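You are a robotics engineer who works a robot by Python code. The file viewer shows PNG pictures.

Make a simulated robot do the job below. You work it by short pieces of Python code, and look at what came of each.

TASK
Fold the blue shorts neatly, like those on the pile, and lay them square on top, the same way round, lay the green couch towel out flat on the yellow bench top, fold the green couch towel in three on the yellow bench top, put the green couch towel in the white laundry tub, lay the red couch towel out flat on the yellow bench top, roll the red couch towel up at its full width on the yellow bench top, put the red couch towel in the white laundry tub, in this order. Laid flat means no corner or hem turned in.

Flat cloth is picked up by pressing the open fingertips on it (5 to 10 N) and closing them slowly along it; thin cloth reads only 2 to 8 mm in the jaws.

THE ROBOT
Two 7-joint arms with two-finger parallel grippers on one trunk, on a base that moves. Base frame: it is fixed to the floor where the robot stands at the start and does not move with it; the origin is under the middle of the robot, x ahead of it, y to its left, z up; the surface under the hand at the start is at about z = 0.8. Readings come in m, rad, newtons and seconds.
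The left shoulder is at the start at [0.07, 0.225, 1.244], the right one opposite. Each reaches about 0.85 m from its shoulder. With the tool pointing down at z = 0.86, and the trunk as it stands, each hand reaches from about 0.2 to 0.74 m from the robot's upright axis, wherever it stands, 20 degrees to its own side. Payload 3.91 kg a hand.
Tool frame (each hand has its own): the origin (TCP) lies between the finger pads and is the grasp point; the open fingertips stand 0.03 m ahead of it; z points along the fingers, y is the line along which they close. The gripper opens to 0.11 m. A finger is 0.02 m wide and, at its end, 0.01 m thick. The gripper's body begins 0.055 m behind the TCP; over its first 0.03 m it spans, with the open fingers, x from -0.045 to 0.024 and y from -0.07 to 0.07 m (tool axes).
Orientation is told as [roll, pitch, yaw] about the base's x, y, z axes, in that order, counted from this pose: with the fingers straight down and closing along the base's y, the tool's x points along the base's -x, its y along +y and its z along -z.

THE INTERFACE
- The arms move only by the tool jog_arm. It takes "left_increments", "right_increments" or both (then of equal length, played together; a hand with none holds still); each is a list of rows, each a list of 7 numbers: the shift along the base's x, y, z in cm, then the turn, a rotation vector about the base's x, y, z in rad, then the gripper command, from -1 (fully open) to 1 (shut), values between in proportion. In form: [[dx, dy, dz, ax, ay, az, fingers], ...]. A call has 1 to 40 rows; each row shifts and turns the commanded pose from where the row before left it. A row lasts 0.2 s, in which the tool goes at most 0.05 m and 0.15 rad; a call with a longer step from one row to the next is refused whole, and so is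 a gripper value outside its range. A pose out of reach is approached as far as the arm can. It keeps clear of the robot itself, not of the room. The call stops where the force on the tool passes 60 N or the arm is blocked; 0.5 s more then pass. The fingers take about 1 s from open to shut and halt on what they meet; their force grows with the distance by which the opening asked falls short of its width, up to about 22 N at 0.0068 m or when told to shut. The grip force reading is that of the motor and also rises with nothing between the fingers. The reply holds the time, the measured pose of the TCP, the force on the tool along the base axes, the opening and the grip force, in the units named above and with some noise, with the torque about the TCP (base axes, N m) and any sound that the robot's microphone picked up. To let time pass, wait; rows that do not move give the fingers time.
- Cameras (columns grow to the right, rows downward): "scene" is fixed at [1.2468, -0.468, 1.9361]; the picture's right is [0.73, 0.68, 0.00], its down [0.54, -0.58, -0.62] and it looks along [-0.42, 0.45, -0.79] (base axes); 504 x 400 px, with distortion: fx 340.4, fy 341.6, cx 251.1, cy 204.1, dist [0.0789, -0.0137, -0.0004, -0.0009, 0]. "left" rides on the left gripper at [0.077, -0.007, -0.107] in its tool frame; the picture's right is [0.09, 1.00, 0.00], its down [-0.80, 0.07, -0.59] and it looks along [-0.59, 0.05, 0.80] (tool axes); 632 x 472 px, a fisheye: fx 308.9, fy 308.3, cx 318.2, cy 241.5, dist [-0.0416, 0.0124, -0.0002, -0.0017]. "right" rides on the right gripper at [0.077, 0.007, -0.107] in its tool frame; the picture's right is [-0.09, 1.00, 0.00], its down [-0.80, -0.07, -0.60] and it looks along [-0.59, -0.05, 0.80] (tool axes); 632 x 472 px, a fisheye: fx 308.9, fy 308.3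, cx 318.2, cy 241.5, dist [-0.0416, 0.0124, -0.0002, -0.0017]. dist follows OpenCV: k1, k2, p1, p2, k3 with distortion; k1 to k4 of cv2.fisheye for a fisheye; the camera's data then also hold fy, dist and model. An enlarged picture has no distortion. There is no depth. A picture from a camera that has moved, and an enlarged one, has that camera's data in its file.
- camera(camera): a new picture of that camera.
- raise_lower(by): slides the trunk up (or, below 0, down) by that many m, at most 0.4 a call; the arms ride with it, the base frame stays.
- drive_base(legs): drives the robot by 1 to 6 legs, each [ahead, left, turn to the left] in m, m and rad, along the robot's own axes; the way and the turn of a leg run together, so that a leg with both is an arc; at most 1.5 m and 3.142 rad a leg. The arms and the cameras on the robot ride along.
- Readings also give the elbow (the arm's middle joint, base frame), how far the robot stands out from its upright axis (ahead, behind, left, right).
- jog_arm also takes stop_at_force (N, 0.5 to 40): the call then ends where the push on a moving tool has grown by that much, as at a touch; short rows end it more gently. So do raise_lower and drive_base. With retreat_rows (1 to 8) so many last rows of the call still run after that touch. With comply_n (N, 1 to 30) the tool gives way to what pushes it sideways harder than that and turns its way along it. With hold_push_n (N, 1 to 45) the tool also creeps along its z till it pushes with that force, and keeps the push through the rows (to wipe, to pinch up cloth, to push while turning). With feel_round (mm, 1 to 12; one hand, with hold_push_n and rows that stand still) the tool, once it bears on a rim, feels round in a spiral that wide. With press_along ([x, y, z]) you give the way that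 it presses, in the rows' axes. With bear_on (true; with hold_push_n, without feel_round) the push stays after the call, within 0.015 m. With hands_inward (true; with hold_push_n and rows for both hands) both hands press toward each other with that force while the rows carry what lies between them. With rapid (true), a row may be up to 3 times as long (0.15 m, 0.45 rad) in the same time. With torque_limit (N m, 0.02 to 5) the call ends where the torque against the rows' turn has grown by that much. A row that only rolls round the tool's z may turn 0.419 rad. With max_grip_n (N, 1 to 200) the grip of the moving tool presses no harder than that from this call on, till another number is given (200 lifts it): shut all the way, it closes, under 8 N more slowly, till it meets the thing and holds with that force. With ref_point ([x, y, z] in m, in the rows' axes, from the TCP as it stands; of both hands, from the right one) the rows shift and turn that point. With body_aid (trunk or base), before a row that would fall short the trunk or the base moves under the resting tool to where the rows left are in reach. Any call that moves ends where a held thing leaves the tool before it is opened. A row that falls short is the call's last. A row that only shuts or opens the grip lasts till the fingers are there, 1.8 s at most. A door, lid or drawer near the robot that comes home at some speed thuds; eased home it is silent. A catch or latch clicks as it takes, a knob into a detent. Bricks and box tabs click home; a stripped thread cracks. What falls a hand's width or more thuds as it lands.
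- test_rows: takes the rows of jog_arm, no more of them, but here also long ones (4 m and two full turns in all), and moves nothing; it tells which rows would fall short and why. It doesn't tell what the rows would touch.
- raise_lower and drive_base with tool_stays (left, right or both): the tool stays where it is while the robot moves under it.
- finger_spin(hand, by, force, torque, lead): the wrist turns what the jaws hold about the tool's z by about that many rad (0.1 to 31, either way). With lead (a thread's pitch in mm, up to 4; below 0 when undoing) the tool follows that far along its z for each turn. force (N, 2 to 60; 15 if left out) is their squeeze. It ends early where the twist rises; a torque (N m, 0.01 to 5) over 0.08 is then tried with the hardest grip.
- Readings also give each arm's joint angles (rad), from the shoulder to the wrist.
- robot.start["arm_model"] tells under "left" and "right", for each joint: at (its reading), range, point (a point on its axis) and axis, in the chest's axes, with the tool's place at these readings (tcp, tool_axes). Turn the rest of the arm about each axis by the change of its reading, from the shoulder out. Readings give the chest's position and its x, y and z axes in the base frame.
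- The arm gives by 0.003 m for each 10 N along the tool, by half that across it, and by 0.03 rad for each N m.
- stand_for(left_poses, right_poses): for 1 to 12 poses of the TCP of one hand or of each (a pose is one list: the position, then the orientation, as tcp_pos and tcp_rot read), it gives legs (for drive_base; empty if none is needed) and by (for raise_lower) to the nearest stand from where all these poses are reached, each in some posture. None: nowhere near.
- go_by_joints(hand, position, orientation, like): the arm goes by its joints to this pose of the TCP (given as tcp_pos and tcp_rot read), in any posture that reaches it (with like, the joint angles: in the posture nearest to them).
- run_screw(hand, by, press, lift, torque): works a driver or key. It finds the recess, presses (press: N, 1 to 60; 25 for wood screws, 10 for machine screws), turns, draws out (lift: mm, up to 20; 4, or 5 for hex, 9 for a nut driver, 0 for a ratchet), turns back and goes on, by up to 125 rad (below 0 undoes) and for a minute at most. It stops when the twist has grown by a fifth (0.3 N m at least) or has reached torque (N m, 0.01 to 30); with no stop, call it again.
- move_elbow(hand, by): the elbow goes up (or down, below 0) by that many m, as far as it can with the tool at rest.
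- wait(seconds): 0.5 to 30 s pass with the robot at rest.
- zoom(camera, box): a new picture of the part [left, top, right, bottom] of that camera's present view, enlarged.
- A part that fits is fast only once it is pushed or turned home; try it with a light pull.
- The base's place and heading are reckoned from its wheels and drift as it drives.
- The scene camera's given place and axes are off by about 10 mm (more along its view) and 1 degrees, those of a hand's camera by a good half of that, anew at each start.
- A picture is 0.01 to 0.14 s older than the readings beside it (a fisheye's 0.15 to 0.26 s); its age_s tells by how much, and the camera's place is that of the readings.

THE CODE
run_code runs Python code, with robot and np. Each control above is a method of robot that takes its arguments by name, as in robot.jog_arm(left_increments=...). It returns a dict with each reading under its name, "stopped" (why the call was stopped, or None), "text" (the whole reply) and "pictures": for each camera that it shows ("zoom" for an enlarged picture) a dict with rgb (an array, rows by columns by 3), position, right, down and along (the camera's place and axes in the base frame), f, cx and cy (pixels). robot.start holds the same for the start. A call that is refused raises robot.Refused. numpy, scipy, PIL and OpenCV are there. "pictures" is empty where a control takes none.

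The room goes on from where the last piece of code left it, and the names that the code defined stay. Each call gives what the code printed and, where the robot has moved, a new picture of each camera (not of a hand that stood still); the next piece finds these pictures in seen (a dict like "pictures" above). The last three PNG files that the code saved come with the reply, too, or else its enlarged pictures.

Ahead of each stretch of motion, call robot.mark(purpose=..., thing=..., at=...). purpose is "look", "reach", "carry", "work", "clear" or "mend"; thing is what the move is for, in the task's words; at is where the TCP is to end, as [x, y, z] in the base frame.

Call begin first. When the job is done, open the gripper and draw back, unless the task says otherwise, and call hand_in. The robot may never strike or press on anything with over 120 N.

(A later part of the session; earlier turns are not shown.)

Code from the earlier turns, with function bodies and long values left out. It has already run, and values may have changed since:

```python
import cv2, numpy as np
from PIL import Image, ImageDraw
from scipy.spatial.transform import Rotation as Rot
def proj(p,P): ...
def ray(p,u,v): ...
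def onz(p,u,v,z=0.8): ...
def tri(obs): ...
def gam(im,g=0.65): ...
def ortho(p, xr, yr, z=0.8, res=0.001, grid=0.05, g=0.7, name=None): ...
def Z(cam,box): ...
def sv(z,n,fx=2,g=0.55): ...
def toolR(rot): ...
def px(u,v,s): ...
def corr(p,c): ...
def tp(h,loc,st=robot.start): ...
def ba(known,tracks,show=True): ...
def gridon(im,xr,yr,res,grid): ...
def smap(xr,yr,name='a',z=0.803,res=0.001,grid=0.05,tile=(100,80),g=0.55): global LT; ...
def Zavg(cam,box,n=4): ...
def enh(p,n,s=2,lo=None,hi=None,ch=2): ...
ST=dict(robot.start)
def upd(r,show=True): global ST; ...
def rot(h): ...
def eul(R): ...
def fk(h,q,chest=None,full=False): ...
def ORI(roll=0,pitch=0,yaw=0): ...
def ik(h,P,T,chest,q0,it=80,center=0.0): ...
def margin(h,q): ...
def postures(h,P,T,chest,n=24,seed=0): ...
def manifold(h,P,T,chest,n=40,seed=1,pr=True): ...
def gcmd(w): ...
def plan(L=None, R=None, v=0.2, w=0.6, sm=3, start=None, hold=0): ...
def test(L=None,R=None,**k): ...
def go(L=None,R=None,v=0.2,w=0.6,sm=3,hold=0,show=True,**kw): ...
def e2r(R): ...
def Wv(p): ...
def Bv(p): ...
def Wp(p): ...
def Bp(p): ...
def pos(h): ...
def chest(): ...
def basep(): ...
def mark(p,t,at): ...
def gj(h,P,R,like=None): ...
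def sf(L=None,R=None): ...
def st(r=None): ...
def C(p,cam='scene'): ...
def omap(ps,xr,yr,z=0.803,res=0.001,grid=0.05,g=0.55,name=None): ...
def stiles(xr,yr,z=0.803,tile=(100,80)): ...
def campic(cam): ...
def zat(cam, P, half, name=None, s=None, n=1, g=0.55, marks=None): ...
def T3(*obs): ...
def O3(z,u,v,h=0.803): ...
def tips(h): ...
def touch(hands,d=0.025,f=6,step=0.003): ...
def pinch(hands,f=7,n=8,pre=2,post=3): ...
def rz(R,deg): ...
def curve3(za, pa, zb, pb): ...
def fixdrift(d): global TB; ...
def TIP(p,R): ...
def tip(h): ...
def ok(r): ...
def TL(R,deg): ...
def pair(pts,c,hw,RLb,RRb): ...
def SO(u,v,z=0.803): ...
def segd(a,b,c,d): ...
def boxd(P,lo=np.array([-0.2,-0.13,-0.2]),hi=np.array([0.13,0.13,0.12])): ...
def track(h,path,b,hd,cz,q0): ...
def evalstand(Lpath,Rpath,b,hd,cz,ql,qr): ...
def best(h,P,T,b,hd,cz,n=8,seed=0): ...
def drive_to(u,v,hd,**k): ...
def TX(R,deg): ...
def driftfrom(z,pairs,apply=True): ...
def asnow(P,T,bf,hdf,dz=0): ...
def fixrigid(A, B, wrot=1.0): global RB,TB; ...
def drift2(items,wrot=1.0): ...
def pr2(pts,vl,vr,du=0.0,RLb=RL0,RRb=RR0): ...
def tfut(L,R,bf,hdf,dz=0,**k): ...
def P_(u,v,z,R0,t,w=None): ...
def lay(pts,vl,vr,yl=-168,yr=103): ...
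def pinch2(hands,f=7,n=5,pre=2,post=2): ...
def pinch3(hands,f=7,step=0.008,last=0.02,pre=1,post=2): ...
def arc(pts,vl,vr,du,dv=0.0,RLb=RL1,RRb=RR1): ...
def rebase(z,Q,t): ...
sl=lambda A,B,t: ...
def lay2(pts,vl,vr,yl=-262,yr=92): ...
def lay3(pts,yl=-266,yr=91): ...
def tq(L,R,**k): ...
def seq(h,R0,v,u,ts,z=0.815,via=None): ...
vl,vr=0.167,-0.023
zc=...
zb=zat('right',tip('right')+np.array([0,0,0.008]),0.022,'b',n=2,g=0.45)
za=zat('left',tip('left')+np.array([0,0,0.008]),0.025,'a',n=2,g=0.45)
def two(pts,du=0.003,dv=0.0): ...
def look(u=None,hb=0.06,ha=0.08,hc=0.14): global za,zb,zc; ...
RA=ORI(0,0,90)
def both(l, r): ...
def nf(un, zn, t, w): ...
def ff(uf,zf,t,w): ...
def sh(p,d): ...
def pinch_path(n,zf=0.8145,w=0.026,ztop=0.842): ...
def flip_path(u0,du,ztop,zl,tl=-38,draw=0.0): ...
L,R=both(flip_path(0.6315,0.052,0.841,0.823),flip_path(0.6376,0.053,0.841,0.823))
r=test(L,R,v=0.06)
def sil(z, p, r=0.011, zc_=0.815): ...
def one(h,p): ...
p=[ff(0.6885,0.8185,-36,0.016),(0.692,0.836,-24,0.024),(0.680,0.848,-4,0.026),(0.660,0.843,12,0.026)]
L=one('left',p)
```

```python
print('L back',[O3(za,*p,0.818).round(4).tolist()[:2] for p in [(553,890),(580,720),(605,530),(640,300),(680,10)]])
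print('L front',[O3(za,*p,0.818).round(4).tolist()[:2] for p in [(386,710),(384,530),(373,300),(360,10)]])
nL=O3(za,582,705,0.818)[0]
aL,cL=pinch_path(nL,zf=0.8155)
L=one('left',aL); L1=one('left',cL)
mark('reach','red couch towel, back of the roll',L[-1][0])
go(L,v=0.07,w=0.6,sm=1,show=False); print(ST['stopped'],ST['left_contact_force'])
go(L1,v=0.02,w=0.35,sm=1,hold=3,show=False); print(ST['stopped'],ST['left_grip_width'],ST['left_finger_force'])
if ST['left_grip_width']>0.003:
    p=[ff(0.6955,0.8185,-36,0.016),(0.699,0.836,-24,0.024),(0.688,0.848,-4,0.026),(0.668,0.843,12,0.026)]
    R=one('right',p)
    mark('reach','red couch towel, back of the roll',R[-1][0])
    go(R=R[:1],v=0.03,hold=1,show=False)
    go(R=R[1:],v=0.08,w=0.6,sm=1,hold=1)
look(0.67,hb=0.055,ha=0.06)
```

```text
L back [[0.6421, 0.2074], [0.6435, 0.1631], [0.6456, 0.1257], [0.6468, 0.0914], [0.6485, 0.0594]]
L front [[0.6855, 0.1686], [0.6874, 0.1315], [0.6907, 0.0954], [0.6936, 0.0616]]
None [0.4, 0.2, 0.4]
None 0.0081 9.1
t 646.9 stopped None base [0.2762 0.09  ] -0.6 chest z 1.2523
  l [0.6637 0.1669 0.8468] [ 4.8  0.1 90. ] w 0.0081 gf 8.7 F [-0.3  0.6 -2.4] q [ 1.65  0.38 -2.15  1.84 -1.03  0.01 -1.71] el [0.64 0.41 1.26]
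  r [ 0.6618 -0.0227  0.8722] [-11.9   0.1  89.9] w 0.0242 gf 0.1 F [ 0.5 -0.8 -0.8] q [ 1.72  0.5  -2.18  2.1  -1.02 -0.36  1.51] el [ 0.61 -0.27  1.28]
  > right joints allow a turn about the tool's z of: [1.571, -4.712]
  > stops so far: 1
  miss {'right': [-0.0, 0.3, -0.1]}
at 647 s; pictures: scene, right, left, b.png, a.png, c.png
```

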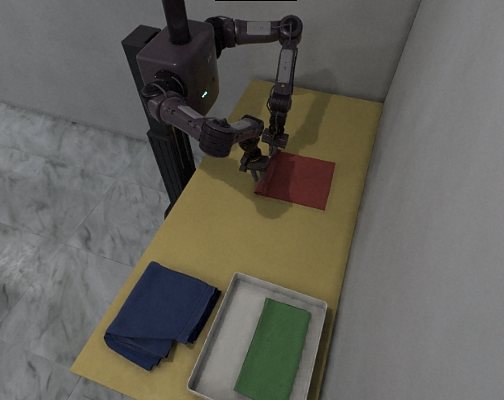

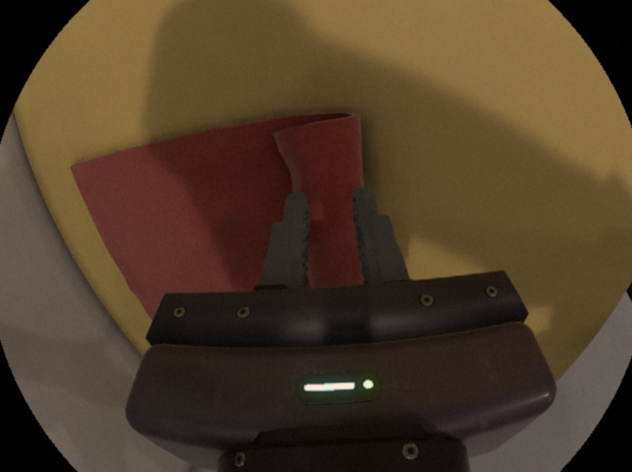

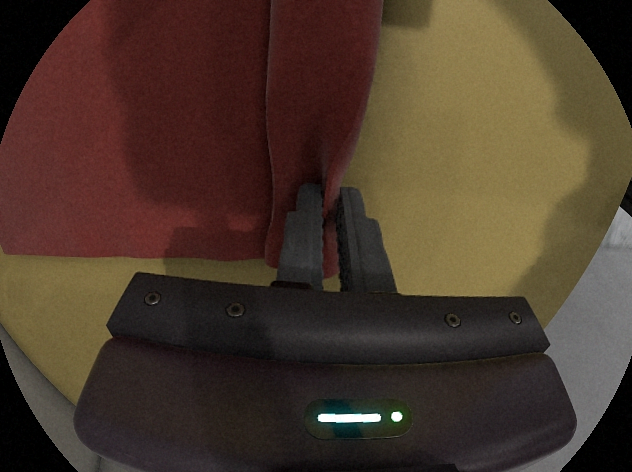

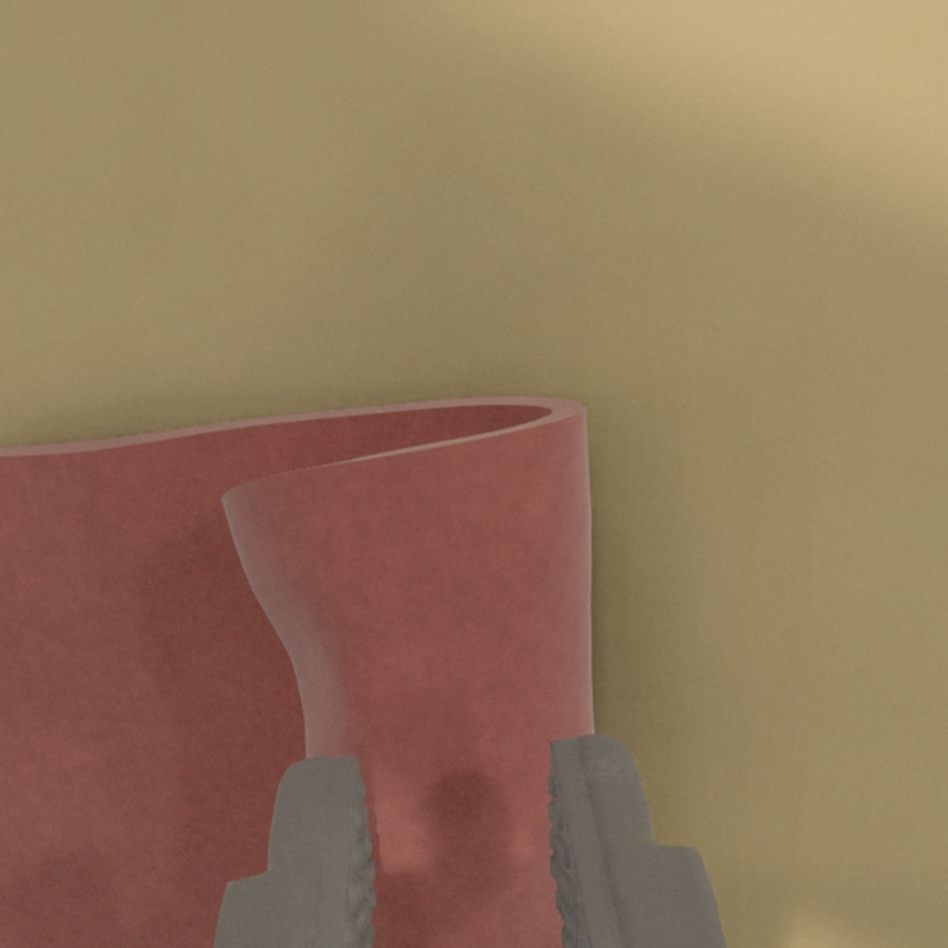

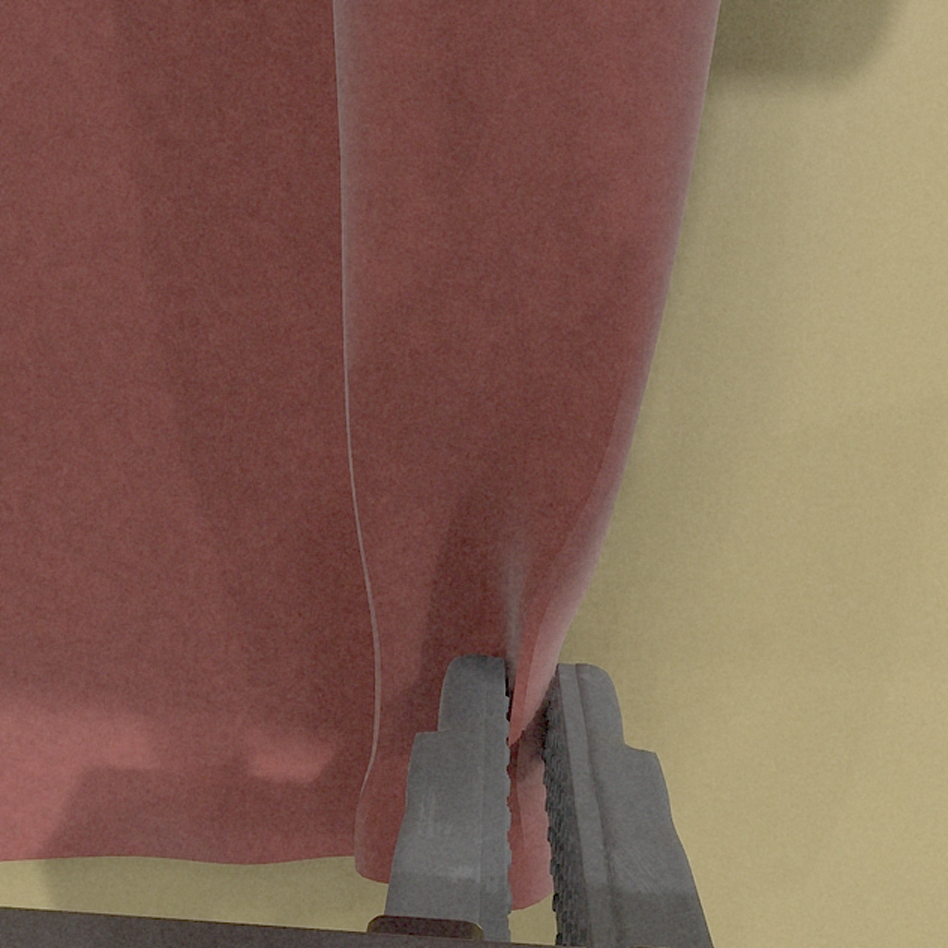

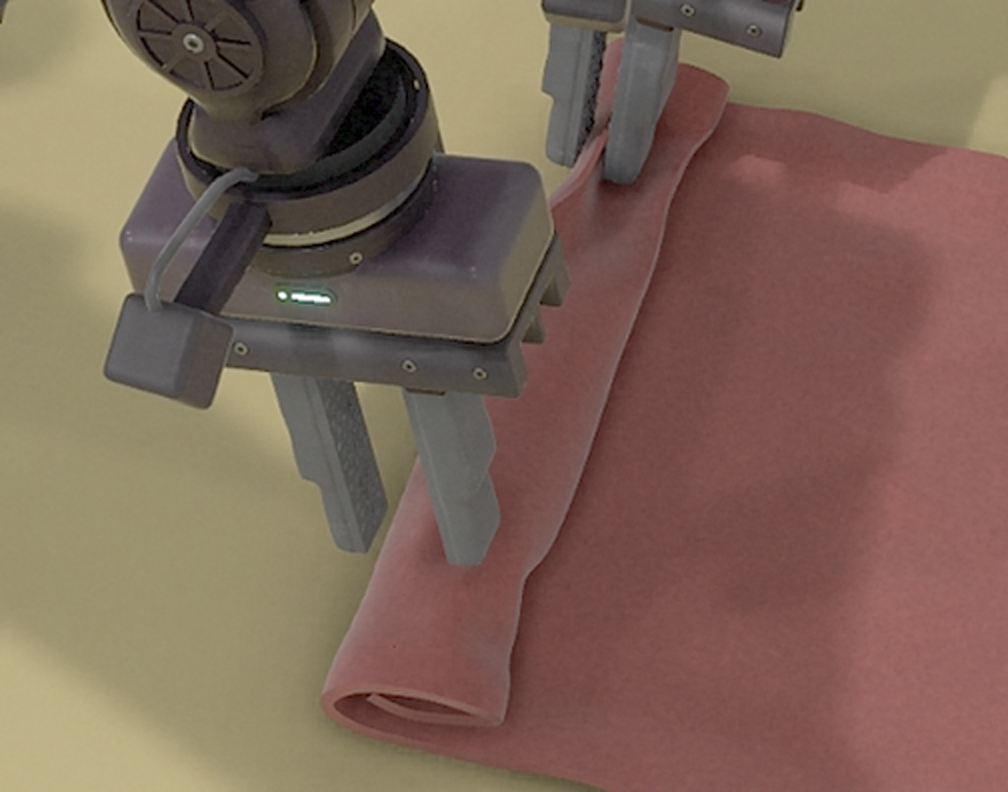

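```python
print('R back',[O3(zb,*p,0.813).round(4).tolist()[:2] for p in [(586,410),(591,540),(592,680)]], tip('left'))
nR=O3(zb,592,660,0.813)[0]
aR,cR=pinch_path(nR,zf=0.8155)
R=one('right',aR); R1=one('right',cR)
mark('reach','red couch towel, back of the roll',R[-1][0])
go(R=R,v=0.07,w=0.6,sm=1,show=False); print(ST['stopped'],ST['right_contact_force'])
go(R=R1,v=0.025,w=0.35,sm=1,hold=3,show=False); print(ST['stopped'],ST['right_grip_width'],ST['right_finger_force'],ST['left_grip_width'],ST['left_finger_force'])
uL,uR=tip('left')[0],tip('right')[0]; print(uL,uR)
L,R=both(flip_path(uL,0.058,0.844,0.825,tl=-32),flip_path(uR,uL+0.058+0.007-uR,0.844,0.825,tl=-32))
r=test(L,R,v=0.06)
if ok(r) and ST['right_grip_width']>0.003:
    mark('work','red couch towel, roll it',R[-1][0])
    go(L,R,v=0.06,w=0.6,sm=1,hold=1)
    print(tip('left'),tip('right'))
look(0.705,hb=0.05,ha=0.06)
```

```text
R back [[0.653, -0.0664], [0.6525, -0.0496], [0.6526, -0.0289]] [0.6612 0.1668 0.8169]
None [-1.0, -1.0, -1.1]
None 0.0062 4.2 0.0081 8.9
0.6609793066164852 0.6690960919702719
10 rows: every row is in reach
t 652.7 stopped None base [0.2762 0.09  ] -0.6 chest z 1.2534
  l [0.7357 0.1675 0.8497] [32.1 -0.3 90. ] w 0.0078 gf 9.0 F [-0.2 -0.5 -0.2] q [ 1.57  0.02 -2.33  1.02 -1.24  0.85 -2.2 ] el [0.65 0.3  1.24]
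  r [ 0.7426 -0.0229  0.8502] [31.9  0.2 90.1] w 0.0034 gf 21.9 F [ 0.4  1.1 -0.6] q [ 1.56  0.04 -2.33  0.97 -1.3   0.83  0.82] el [ 0.65 -0.14  1.23]
  > left joints allow a turn about the tool's z of: [1.047, -5.236]
  > right joints allow a turn about the tool's z of: [2.269, -4.014]
  > stops so far: 1
  miss {'left': [0.8, 0.5, -0.7], 'right': [0.7, 0.1, -0.2]}
[0.7198 0.1677 0.8243] [ 0.7267 -0.023   0.8247]
at 653 s; pictures: scene, right, left, b.png, a.png, c.png
```

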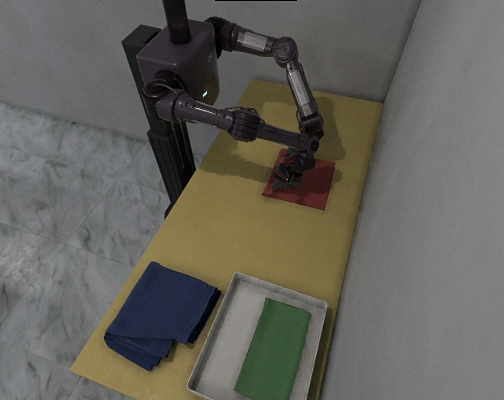

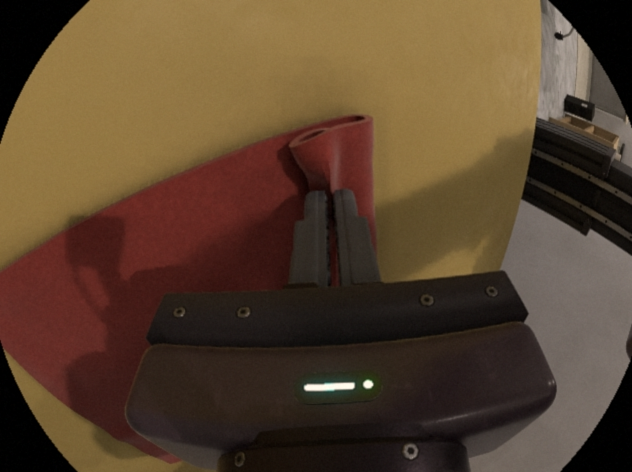

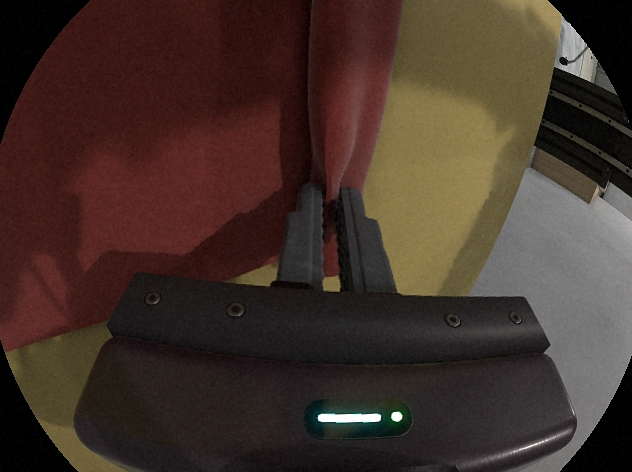

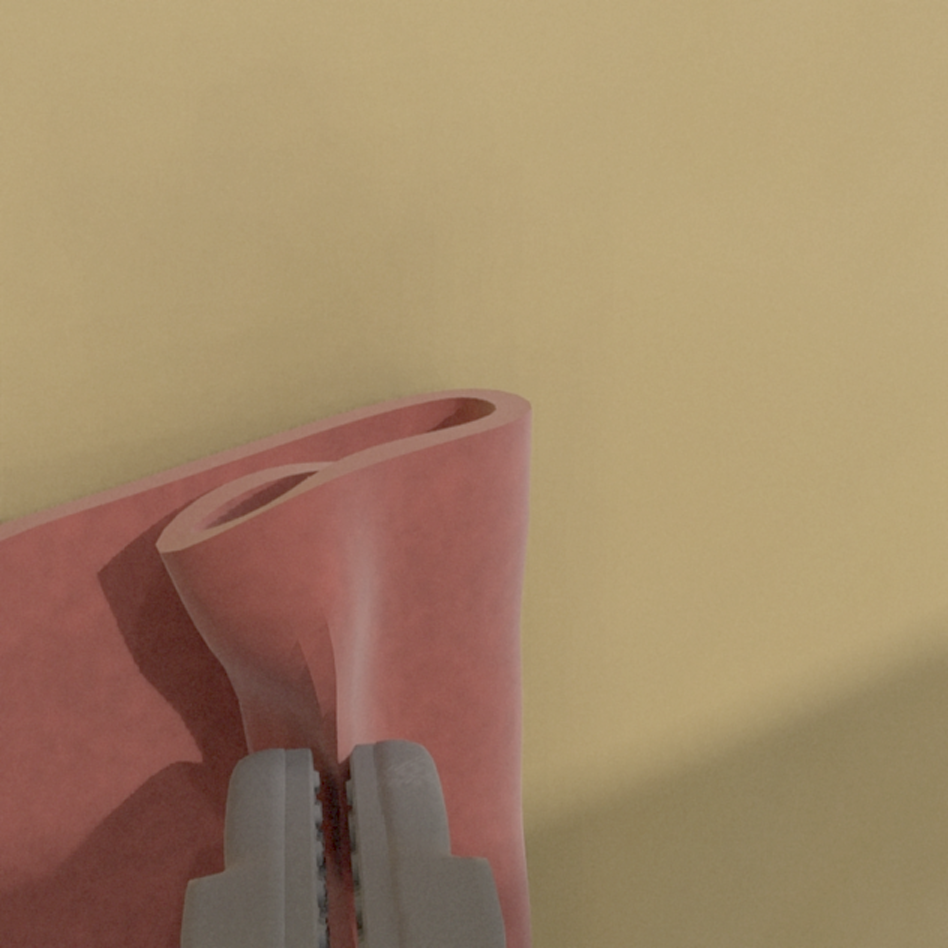

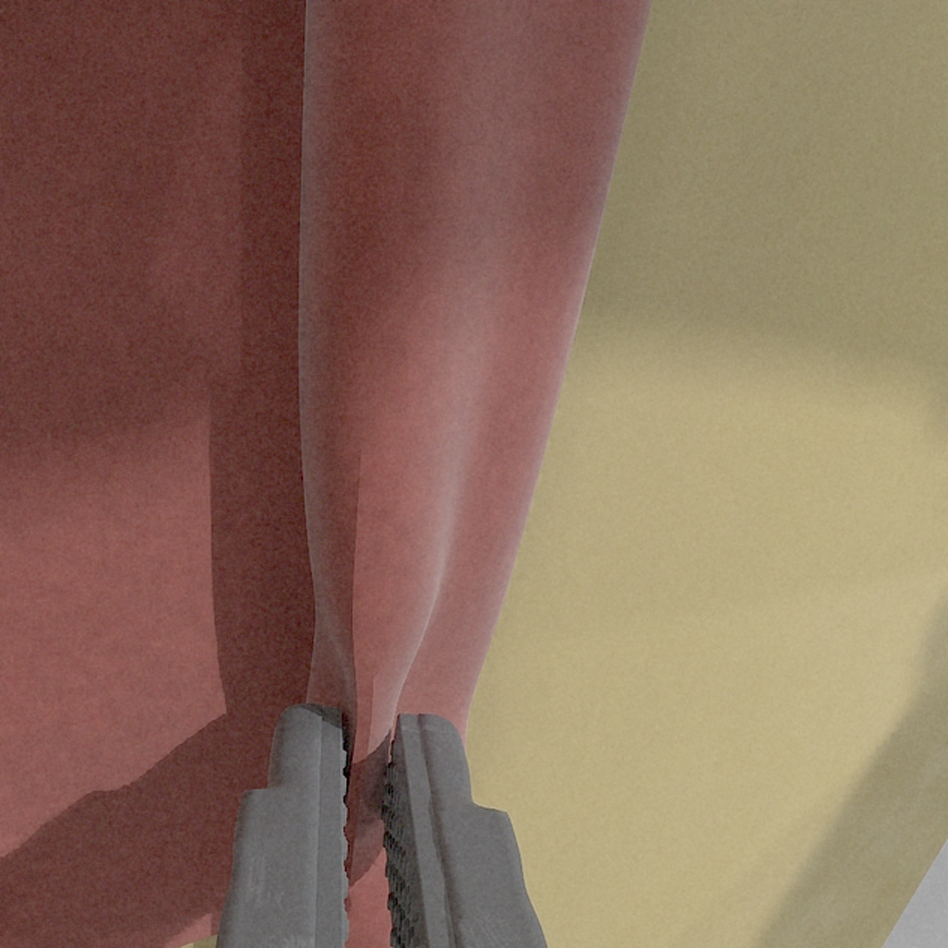

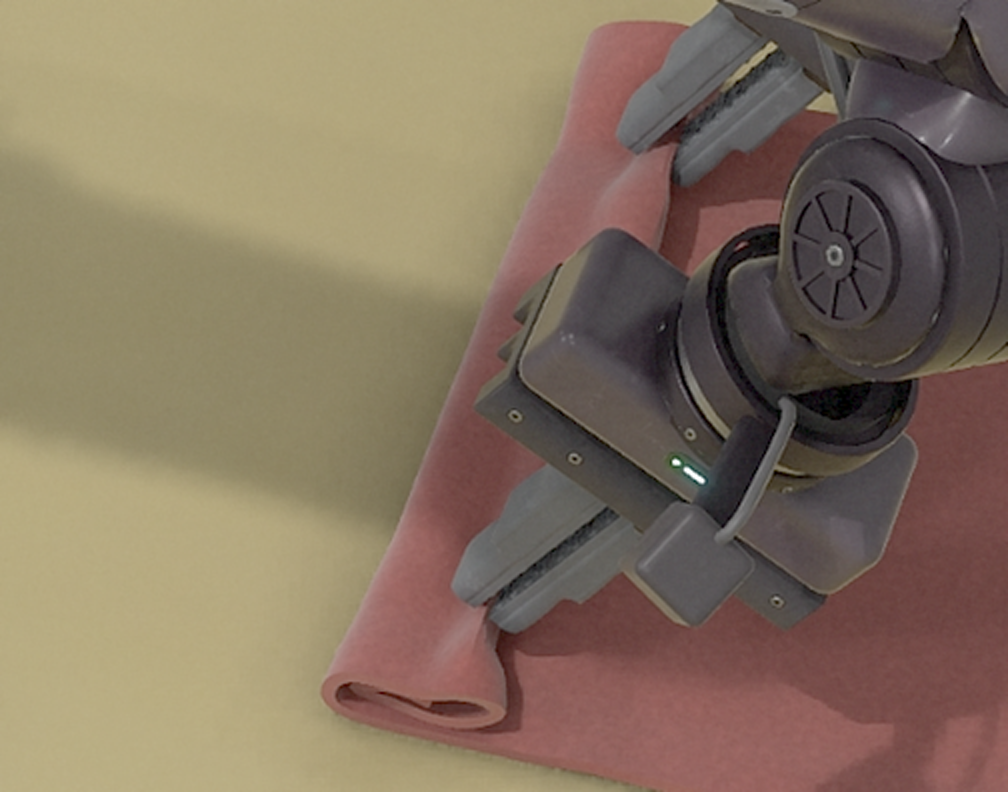

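```python
zc=zat('scene',[0.712,-0.062,0.815],0.05,'c',n=6,g=0.6)
zb=zat('right',[0.712,-0.062,0.817],0.035,'b',n=3,g=0.6)
smap((0.6,1.0),(-0.13,0.27),'a',z=0.815,res=0.0006)
```

```text
at 653 s; pictures: c.png, b.png, a.png
```

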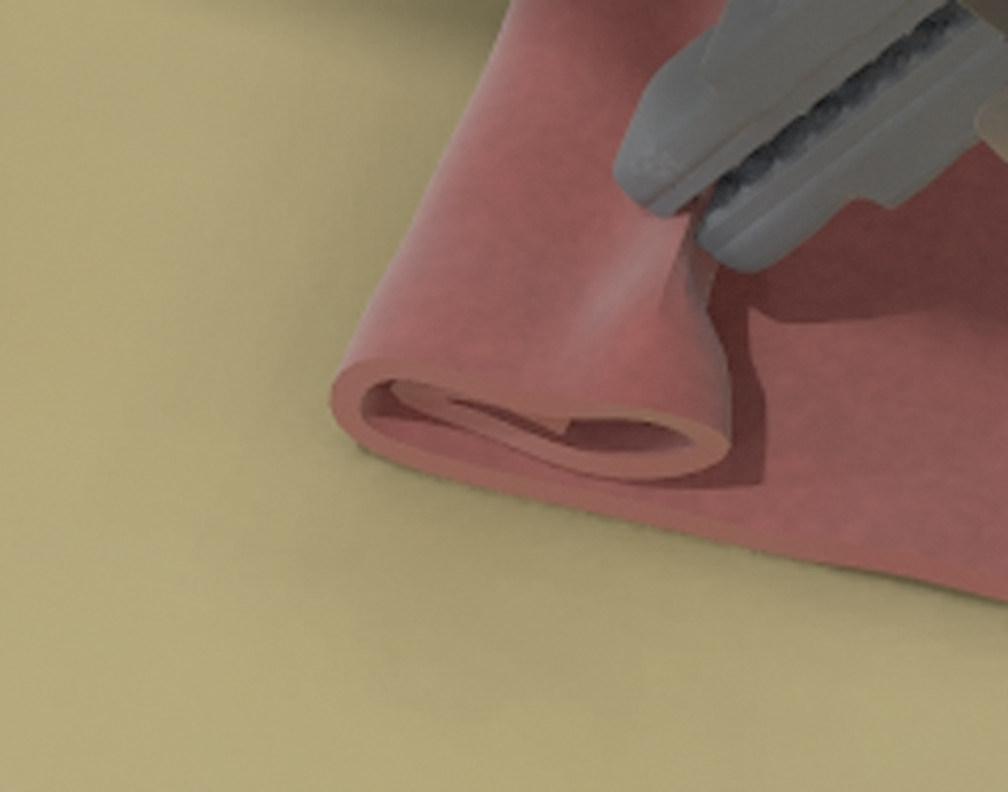

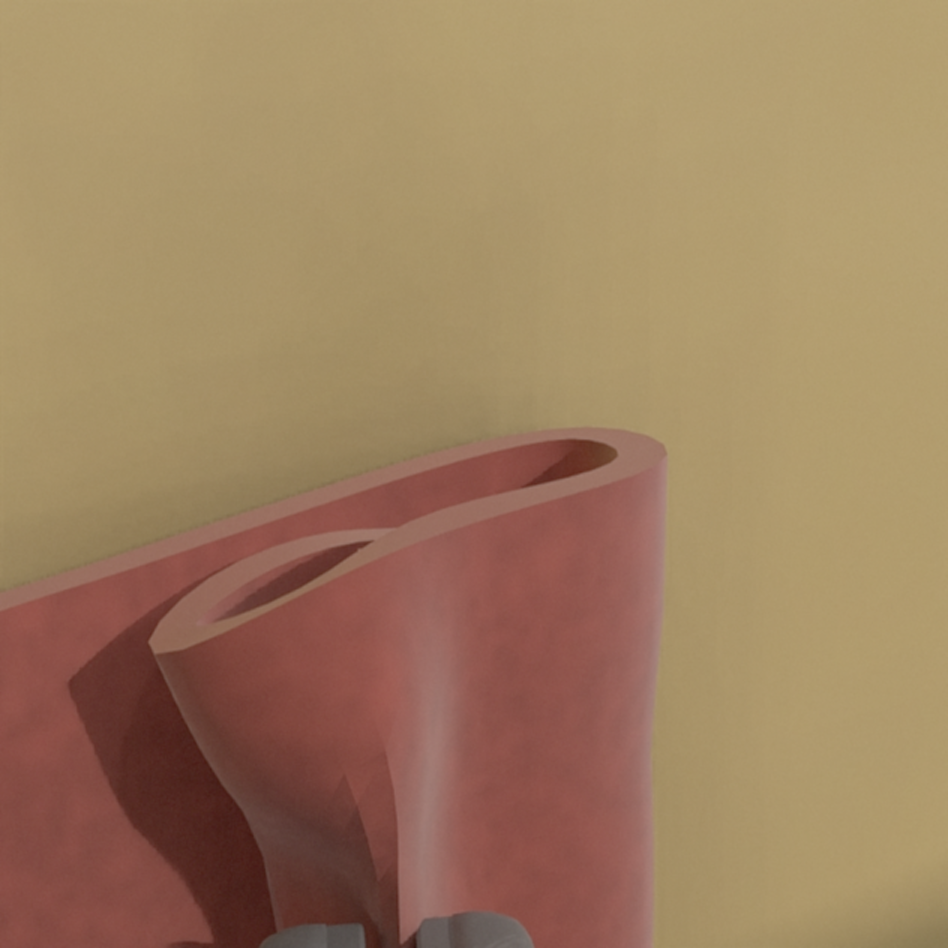

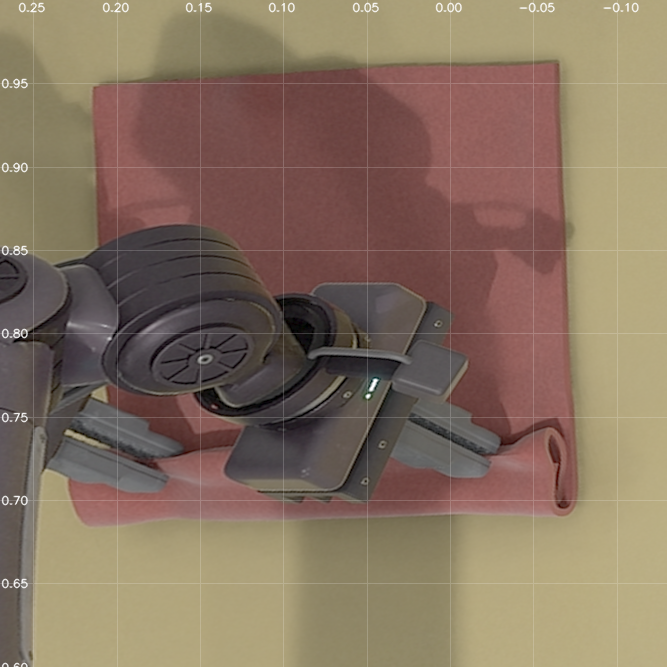

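```python
p=[ff(0.726,0.8195,-31,0.02),(0.727,0.838,-22,0.026),(0.715,0.852,-4,0.03),(0.700,0.848,10,0.036)]
L=one('left',p)
mark('reach','red couch towel, back of the roll',L[-1][0])
go(L[:1],v=0.03,hold=1,show=False)
go(L[1:],v=0.08,w=0.6,sm=1,hold=1)
za=zat('left',[0.705,0.15,0.818],0.08,'a',n=1)
zc=zat('scene',[0.705,0.15,0.82],0.09,'c',n=4)
smap((0.6,1.0),(-0.13,0.27),'b',z=0.815,res=0.0006)
```

```text
t 656.1 stopped None base [0.2762 0.09  ] -0.6 chest z 1.2534
  l [0.6945 0.1662 0.8778] [-10.   -0.3  90.1] w 0.0359 gf 0.2 F [ 0.4  0.  -1.5] q [ 1.74  0.39 -2.15  1.96 -1.03 -0.22 -1.62] el [0.63 0.41 1.29]
  r [ 0.7425 -0.0227  0.8502] [31.9  0.3 90.1] w 0.0034 gf 22.4 F [0.7 1.5 0.3] q [ 1.56  0.04 -2.33  0.97 -1.3   0.84  0.82] el [ 0.65 -0.14  1.23]
  > left joints allow a turn about the tool's z of: [1.571, -4.712]
  > stops so far: 1
  miss {'left': [-0.3, -0.8, 0.3]}
at 656 s; pictures: scene, left, a.png, c.png, b.png
```

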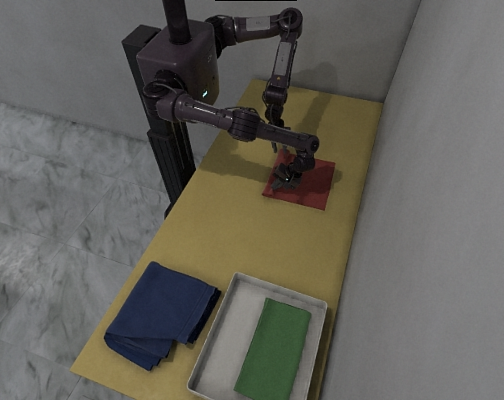

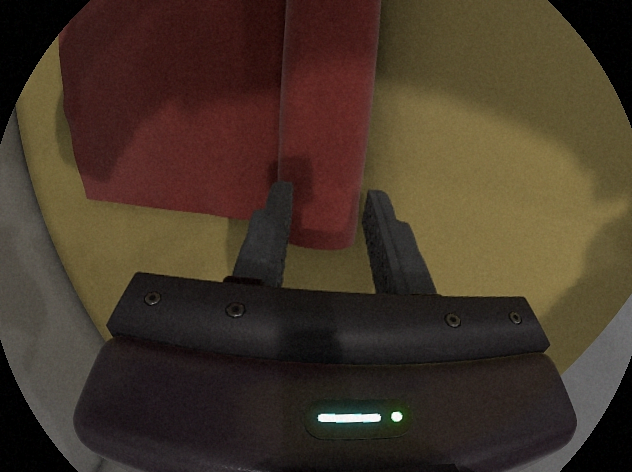

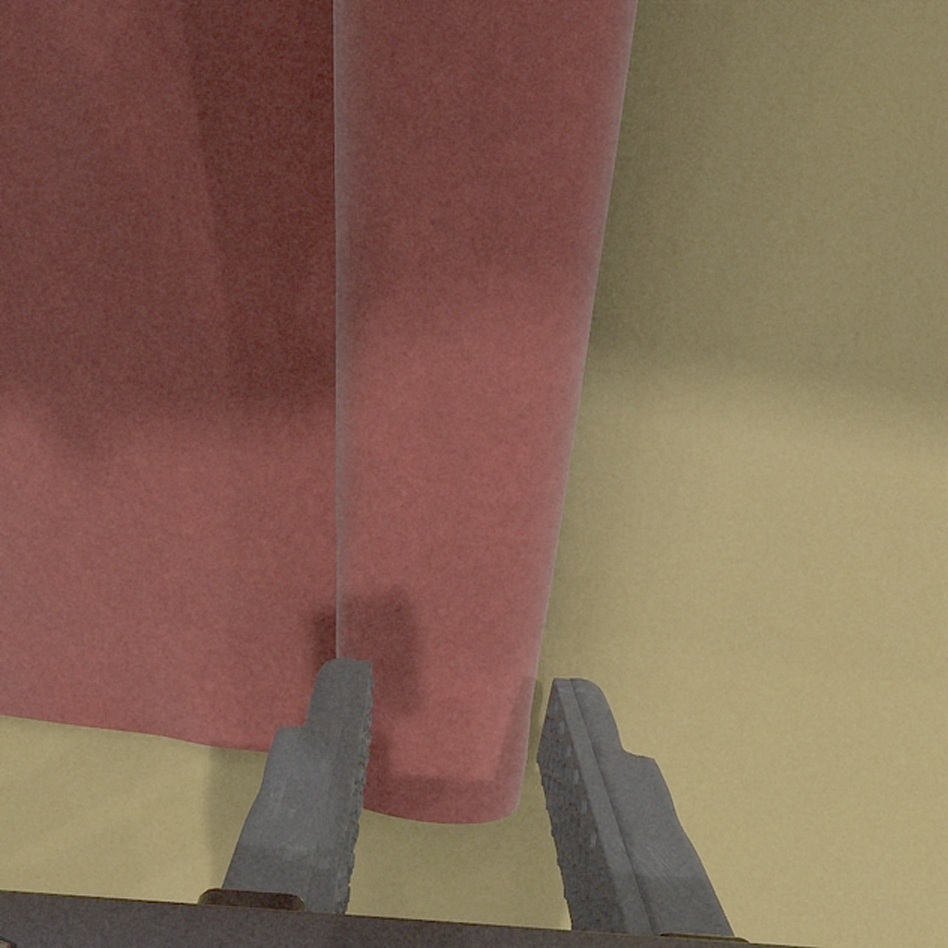

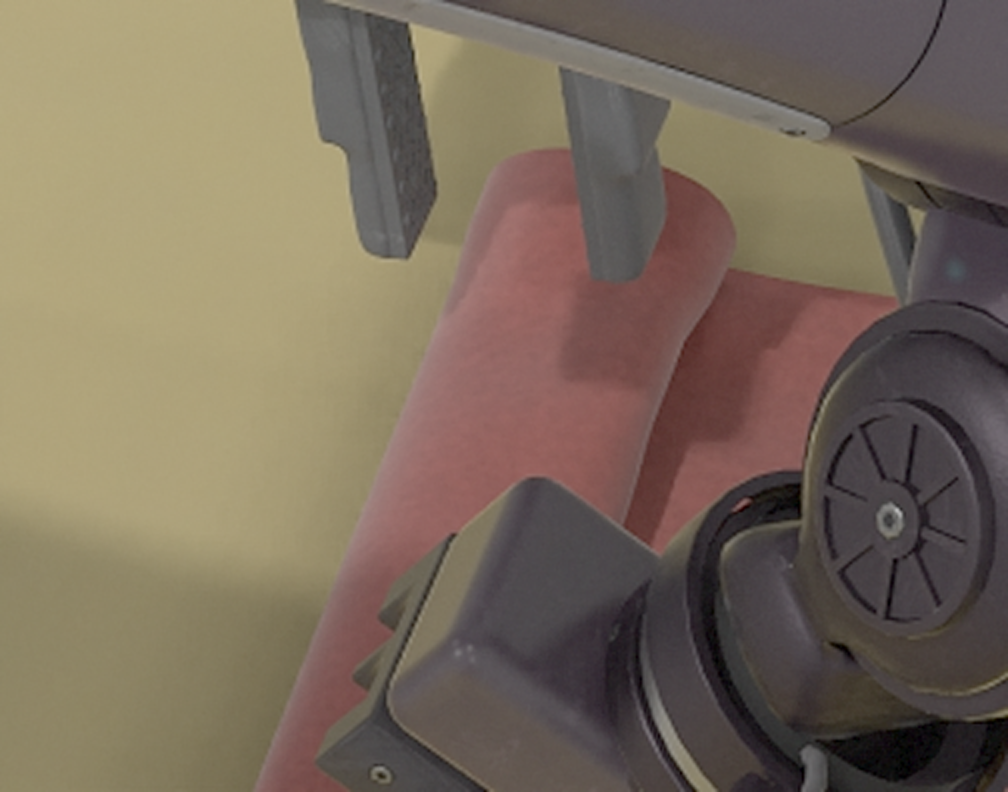

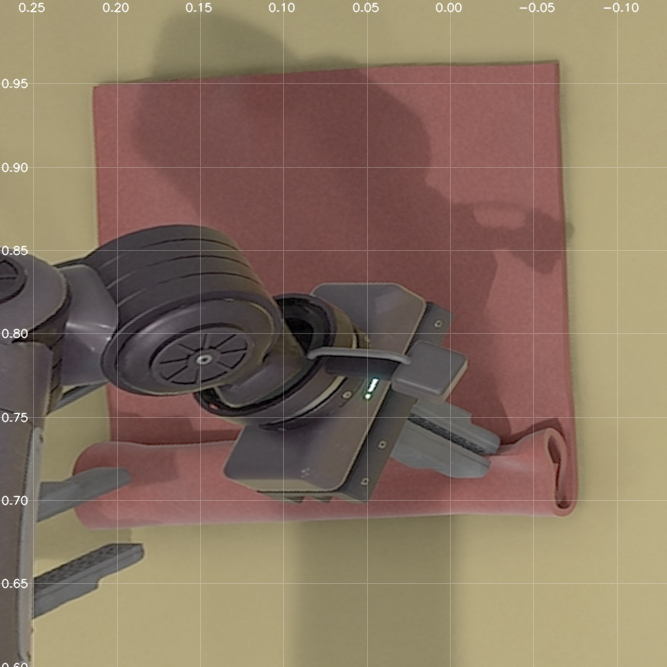

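```python
SK=np.radians(2.7); RA=ORI(0,0,92.7)
def one(h,p):
    sg=1 if h=='left' else -1; out=[]
    for u,z,t,w in p:
        a=Rot.from_euler('z',SK).as_matrix()@TL(ORI(0,0,90),t)
        out.append((TIP([u,0.069+(u-0.74)*np.tan(SK)+sg*0.095,z],a),a,w))
    return out
def both(l,r): return one('left',l),one('right',r)
def front_path(f,zn=0.8185,w=0.026,ztop=0.842):
    t=-np.degrees(np.arcsin((zn-0.8108)/w)); a=np.radians(t); un=f+0.004-w*np.cos(a)
    app=[nf(un,ztop+0.004,t+3,w),nf(un,zn,t,w)]
    cl=[nf(un,zn,t*0.45,w*0.65),nf(un+0.001,zn+0.0005,3,0.006)[:3]+(0,)]
    return app,cl
print('L front',[O3(za,*p,0.818).round(4).tolist()[:2] for p in [(337,650),(336,450),(335,200)]])
R=one('right',[ff(0.7315,0.820,-31,0.016),(0.733,0.836,-24,0.024),(0.728,0.843,-16,0.026)])
R=[(p+np.array([0,0.0035,0]),a,w) for p,a,w in R[:1]]+R[1:]
aL,cL=front_path(0.731)
L=one('left',[(0.712,0.85,-5,0.03)]+aL[:1])
mark('mend','red couch towel, wind the core tighter',R[-1][0])
go(R=R[:1],v=0.03,hold=1,show=False)
go(L,R[1:],v=0.06,w=0.5,sm=1,hold=1)
look(0.715,hb=0.05,ha=0.07)
```

```text
L front [[0.7333, 0.1712], [0.7342, 0.1249], [0.7349, 0.0834]]
t 658.6 stopped None base [0.2762 0.09  ] -0.6 chest z 1.2534
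  l [0.7299 0.1636 0.8712] [14.5  0.1 92.6] w 0.0257 gf 0.0 F [-0.6  0.2 -0.5] q [ 1.66  0.28 -2.13  1.48 -1.13  0.37 -1.89] el [0.65 0.38 1.27]
  r [ 0.7361 -0.0255  0.8727] [15.8  0.2 92.8] w 0.0255 gf 0.0 F [-0.2  0.7 -1.6] q [ 1.67  0.3  -2.15  1.45 -1.17  0.4   1.06] el [ 0.64 -0.21  1.27]
  > left joints allow a turn about the tool's z of: [1.396, -5.061]
  > right joints allow a turn about the tool's z of: [2.094, -4.189]
  > stops so far: 1
  miss {'left': [-0.2, 0.1, -0.7], 'right': [-0.2, 0.7, 0.9]}
at 659 s; pictures: scene, right, left, b.png, a.png, c.png
```

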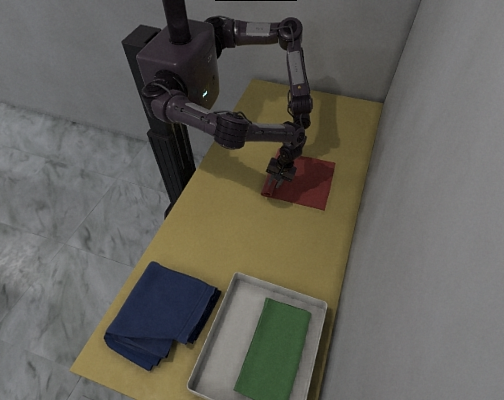

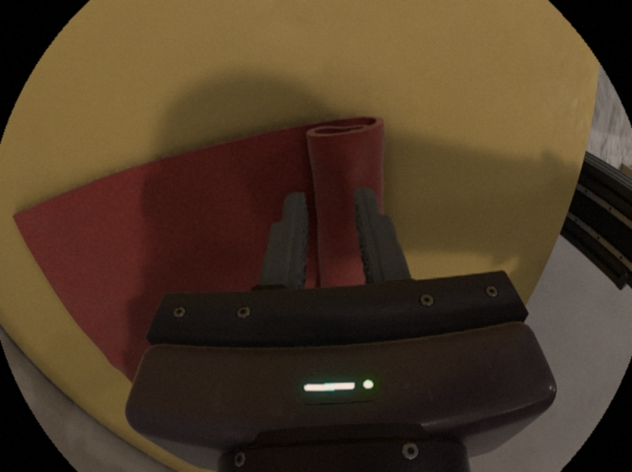

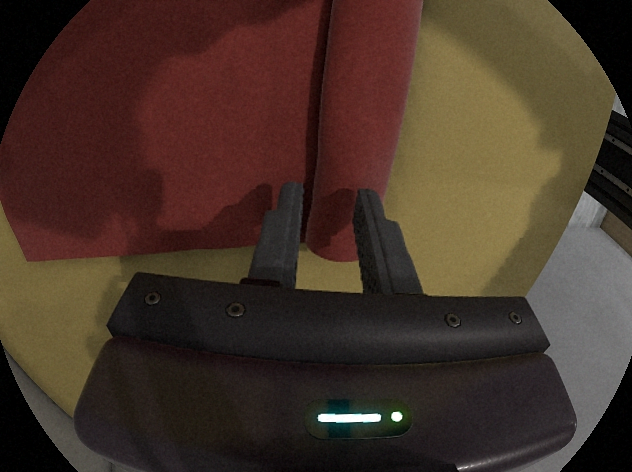

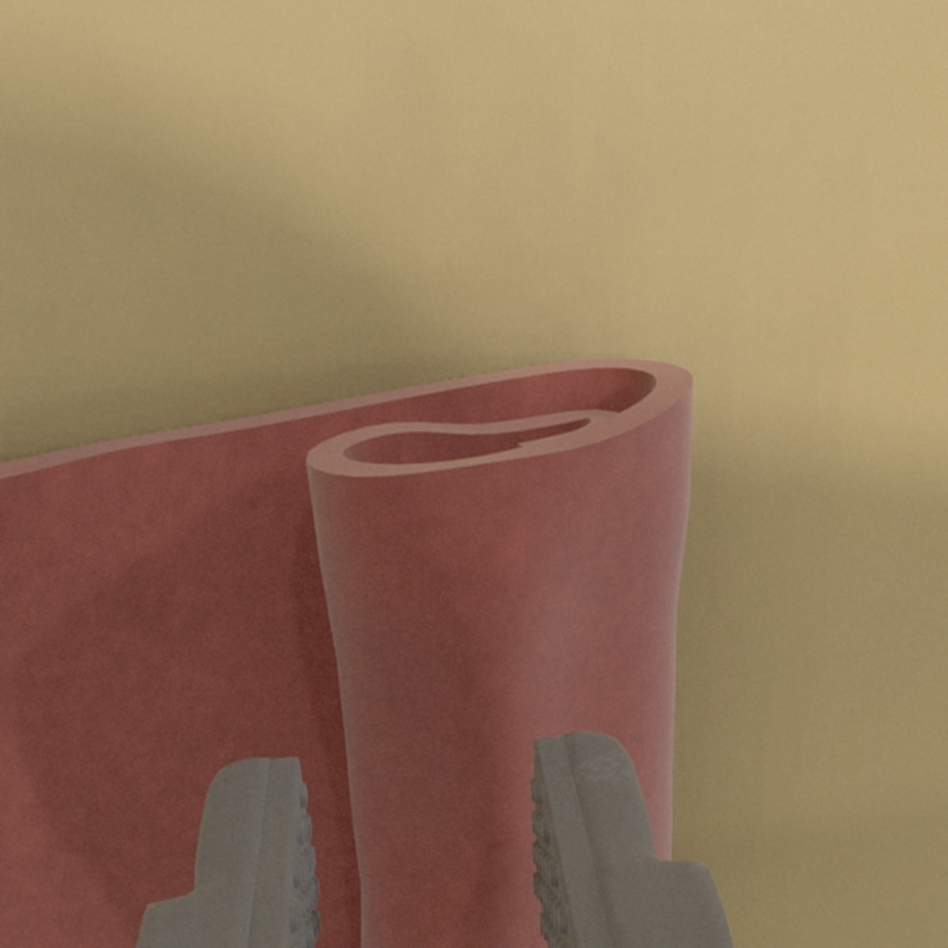

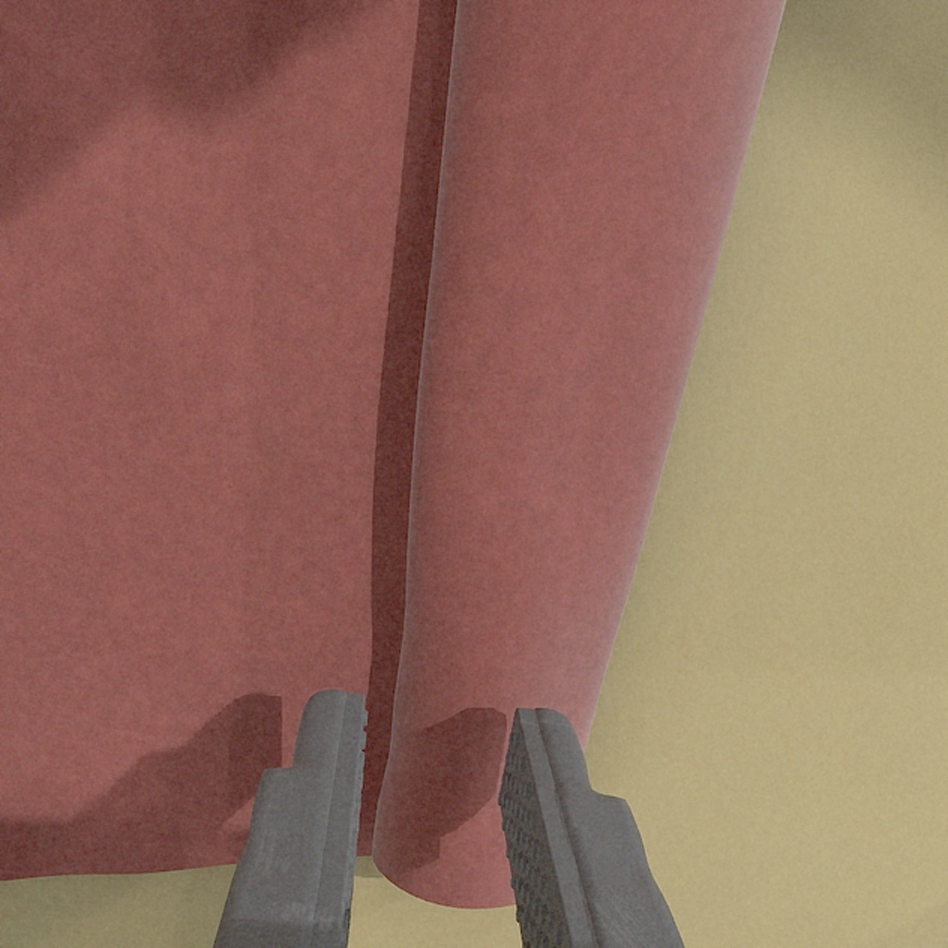

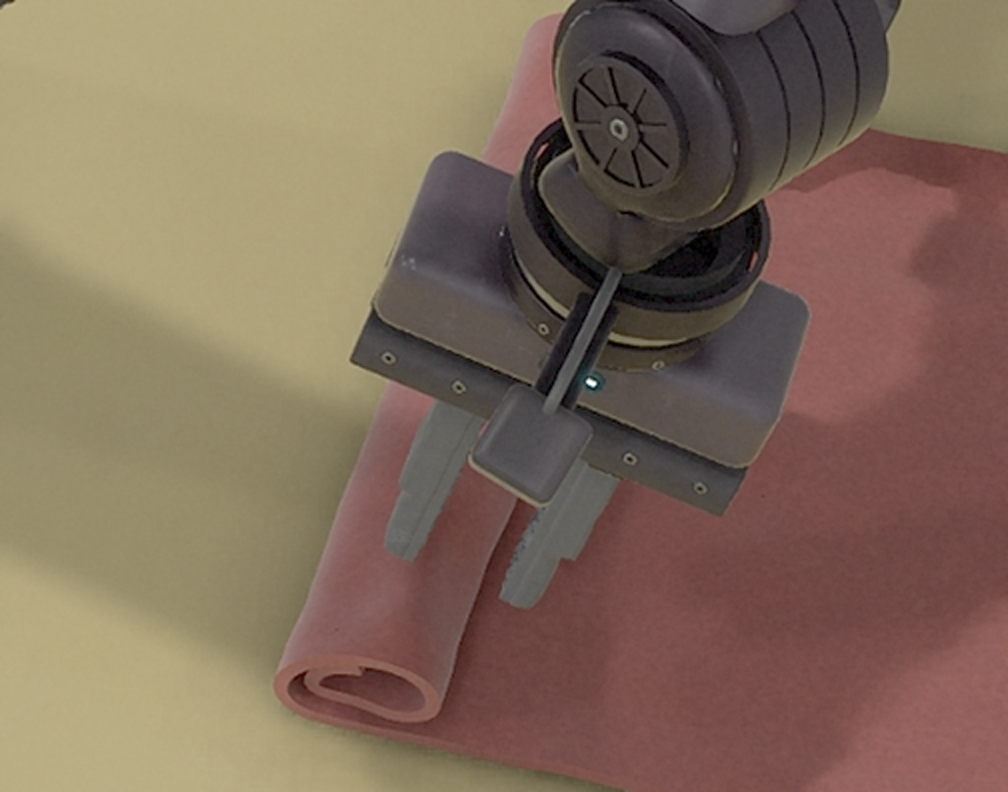

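```python
zc=zat('scene',[0.706,-0.062,0.815],0.05,'c',n=6,g=0.6)
print('R back',[O3(zb,*p,0.818).round(4).tolist()[:2] for p in [(692,380),(685,550),(673,760)]])
print('R front',[O3(zb,*p,0.818).round(4).tolist()[:2] for p in [(307,462),(325,600),(350,800)]])
print('L back',[O3(za,*p,0.818).round(4).tolist()[:2] for p in [(590,750),(640,540),(710,280),(785,5)]])
print('L front',[O3(za,*p,0.818).round(4).tolist()[:2] for p in [(373,850),(400,680),(415,450),(440,170)]])
def prof(z,v,ur,zr,name,res=0.0001):
    # rectify a picture on the upright plane v = const
    U,Z=np.meshgrid(np.arange(ur[0],ur[1],res),np.arange(zr[1],zr[0],-res))
    P=np.stack([U,np.full_like(U,v),Z],-1)-z['position']
    x=P@z['right']/(P@z['along'])*z['f']+z['cx']; y=P@z['down']/(P@z['along'])*z['f']+z['cy']
    im=cv2.remap(gam(z['rgb'],0.6),x.astype('f4'),y.astype('f4'),cv2.INTER_CUBIC)
    for u in np.arange(np.ceil(ur[0]*100)/100,ur[1],0.01):
        i=int((u-ur[0])/res); cv2.line(im,(i,0),(i,12),(255,255,255),1); cv2.putText(im,'%.2f'%u,(i-15,26),0,0.4,(255,255,255),1)
    for h in np.arange(np.ceil(zr[0]*100)/100,zr[1],0.01):
        i=int((zr[1]-h)/res); cv2.line(im,(0,i),(12,i),(255,255,255),1); cv2.putText(im,'%.2f'%h,(15,i+4),0,0.4,(255,255,255),1)
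    Image.fromarray(im).save(name+'.png')
prof(zc,-0.076,(0.665,0.765),(0.79,0.855),'a')
```

```text
R back [[0.6846, -0.0652], [0.6837, -0.0444], [0.683, -0.0145]]
R front [[0.7326, -0.0616], [0.7316, -0.0451], [0.73, -0.0173]]
L back [[0.6735, 0.177], [0.6763, 0.1292], [0.6773, 0.0863], [0.6779, 0.053]]
L front [[0.7227, 0.2036], [0.7219, 0.1603], [0.725, 0.117], [0.7267, 0.079]]
at 659 s; pictures: c.png, a.png
```

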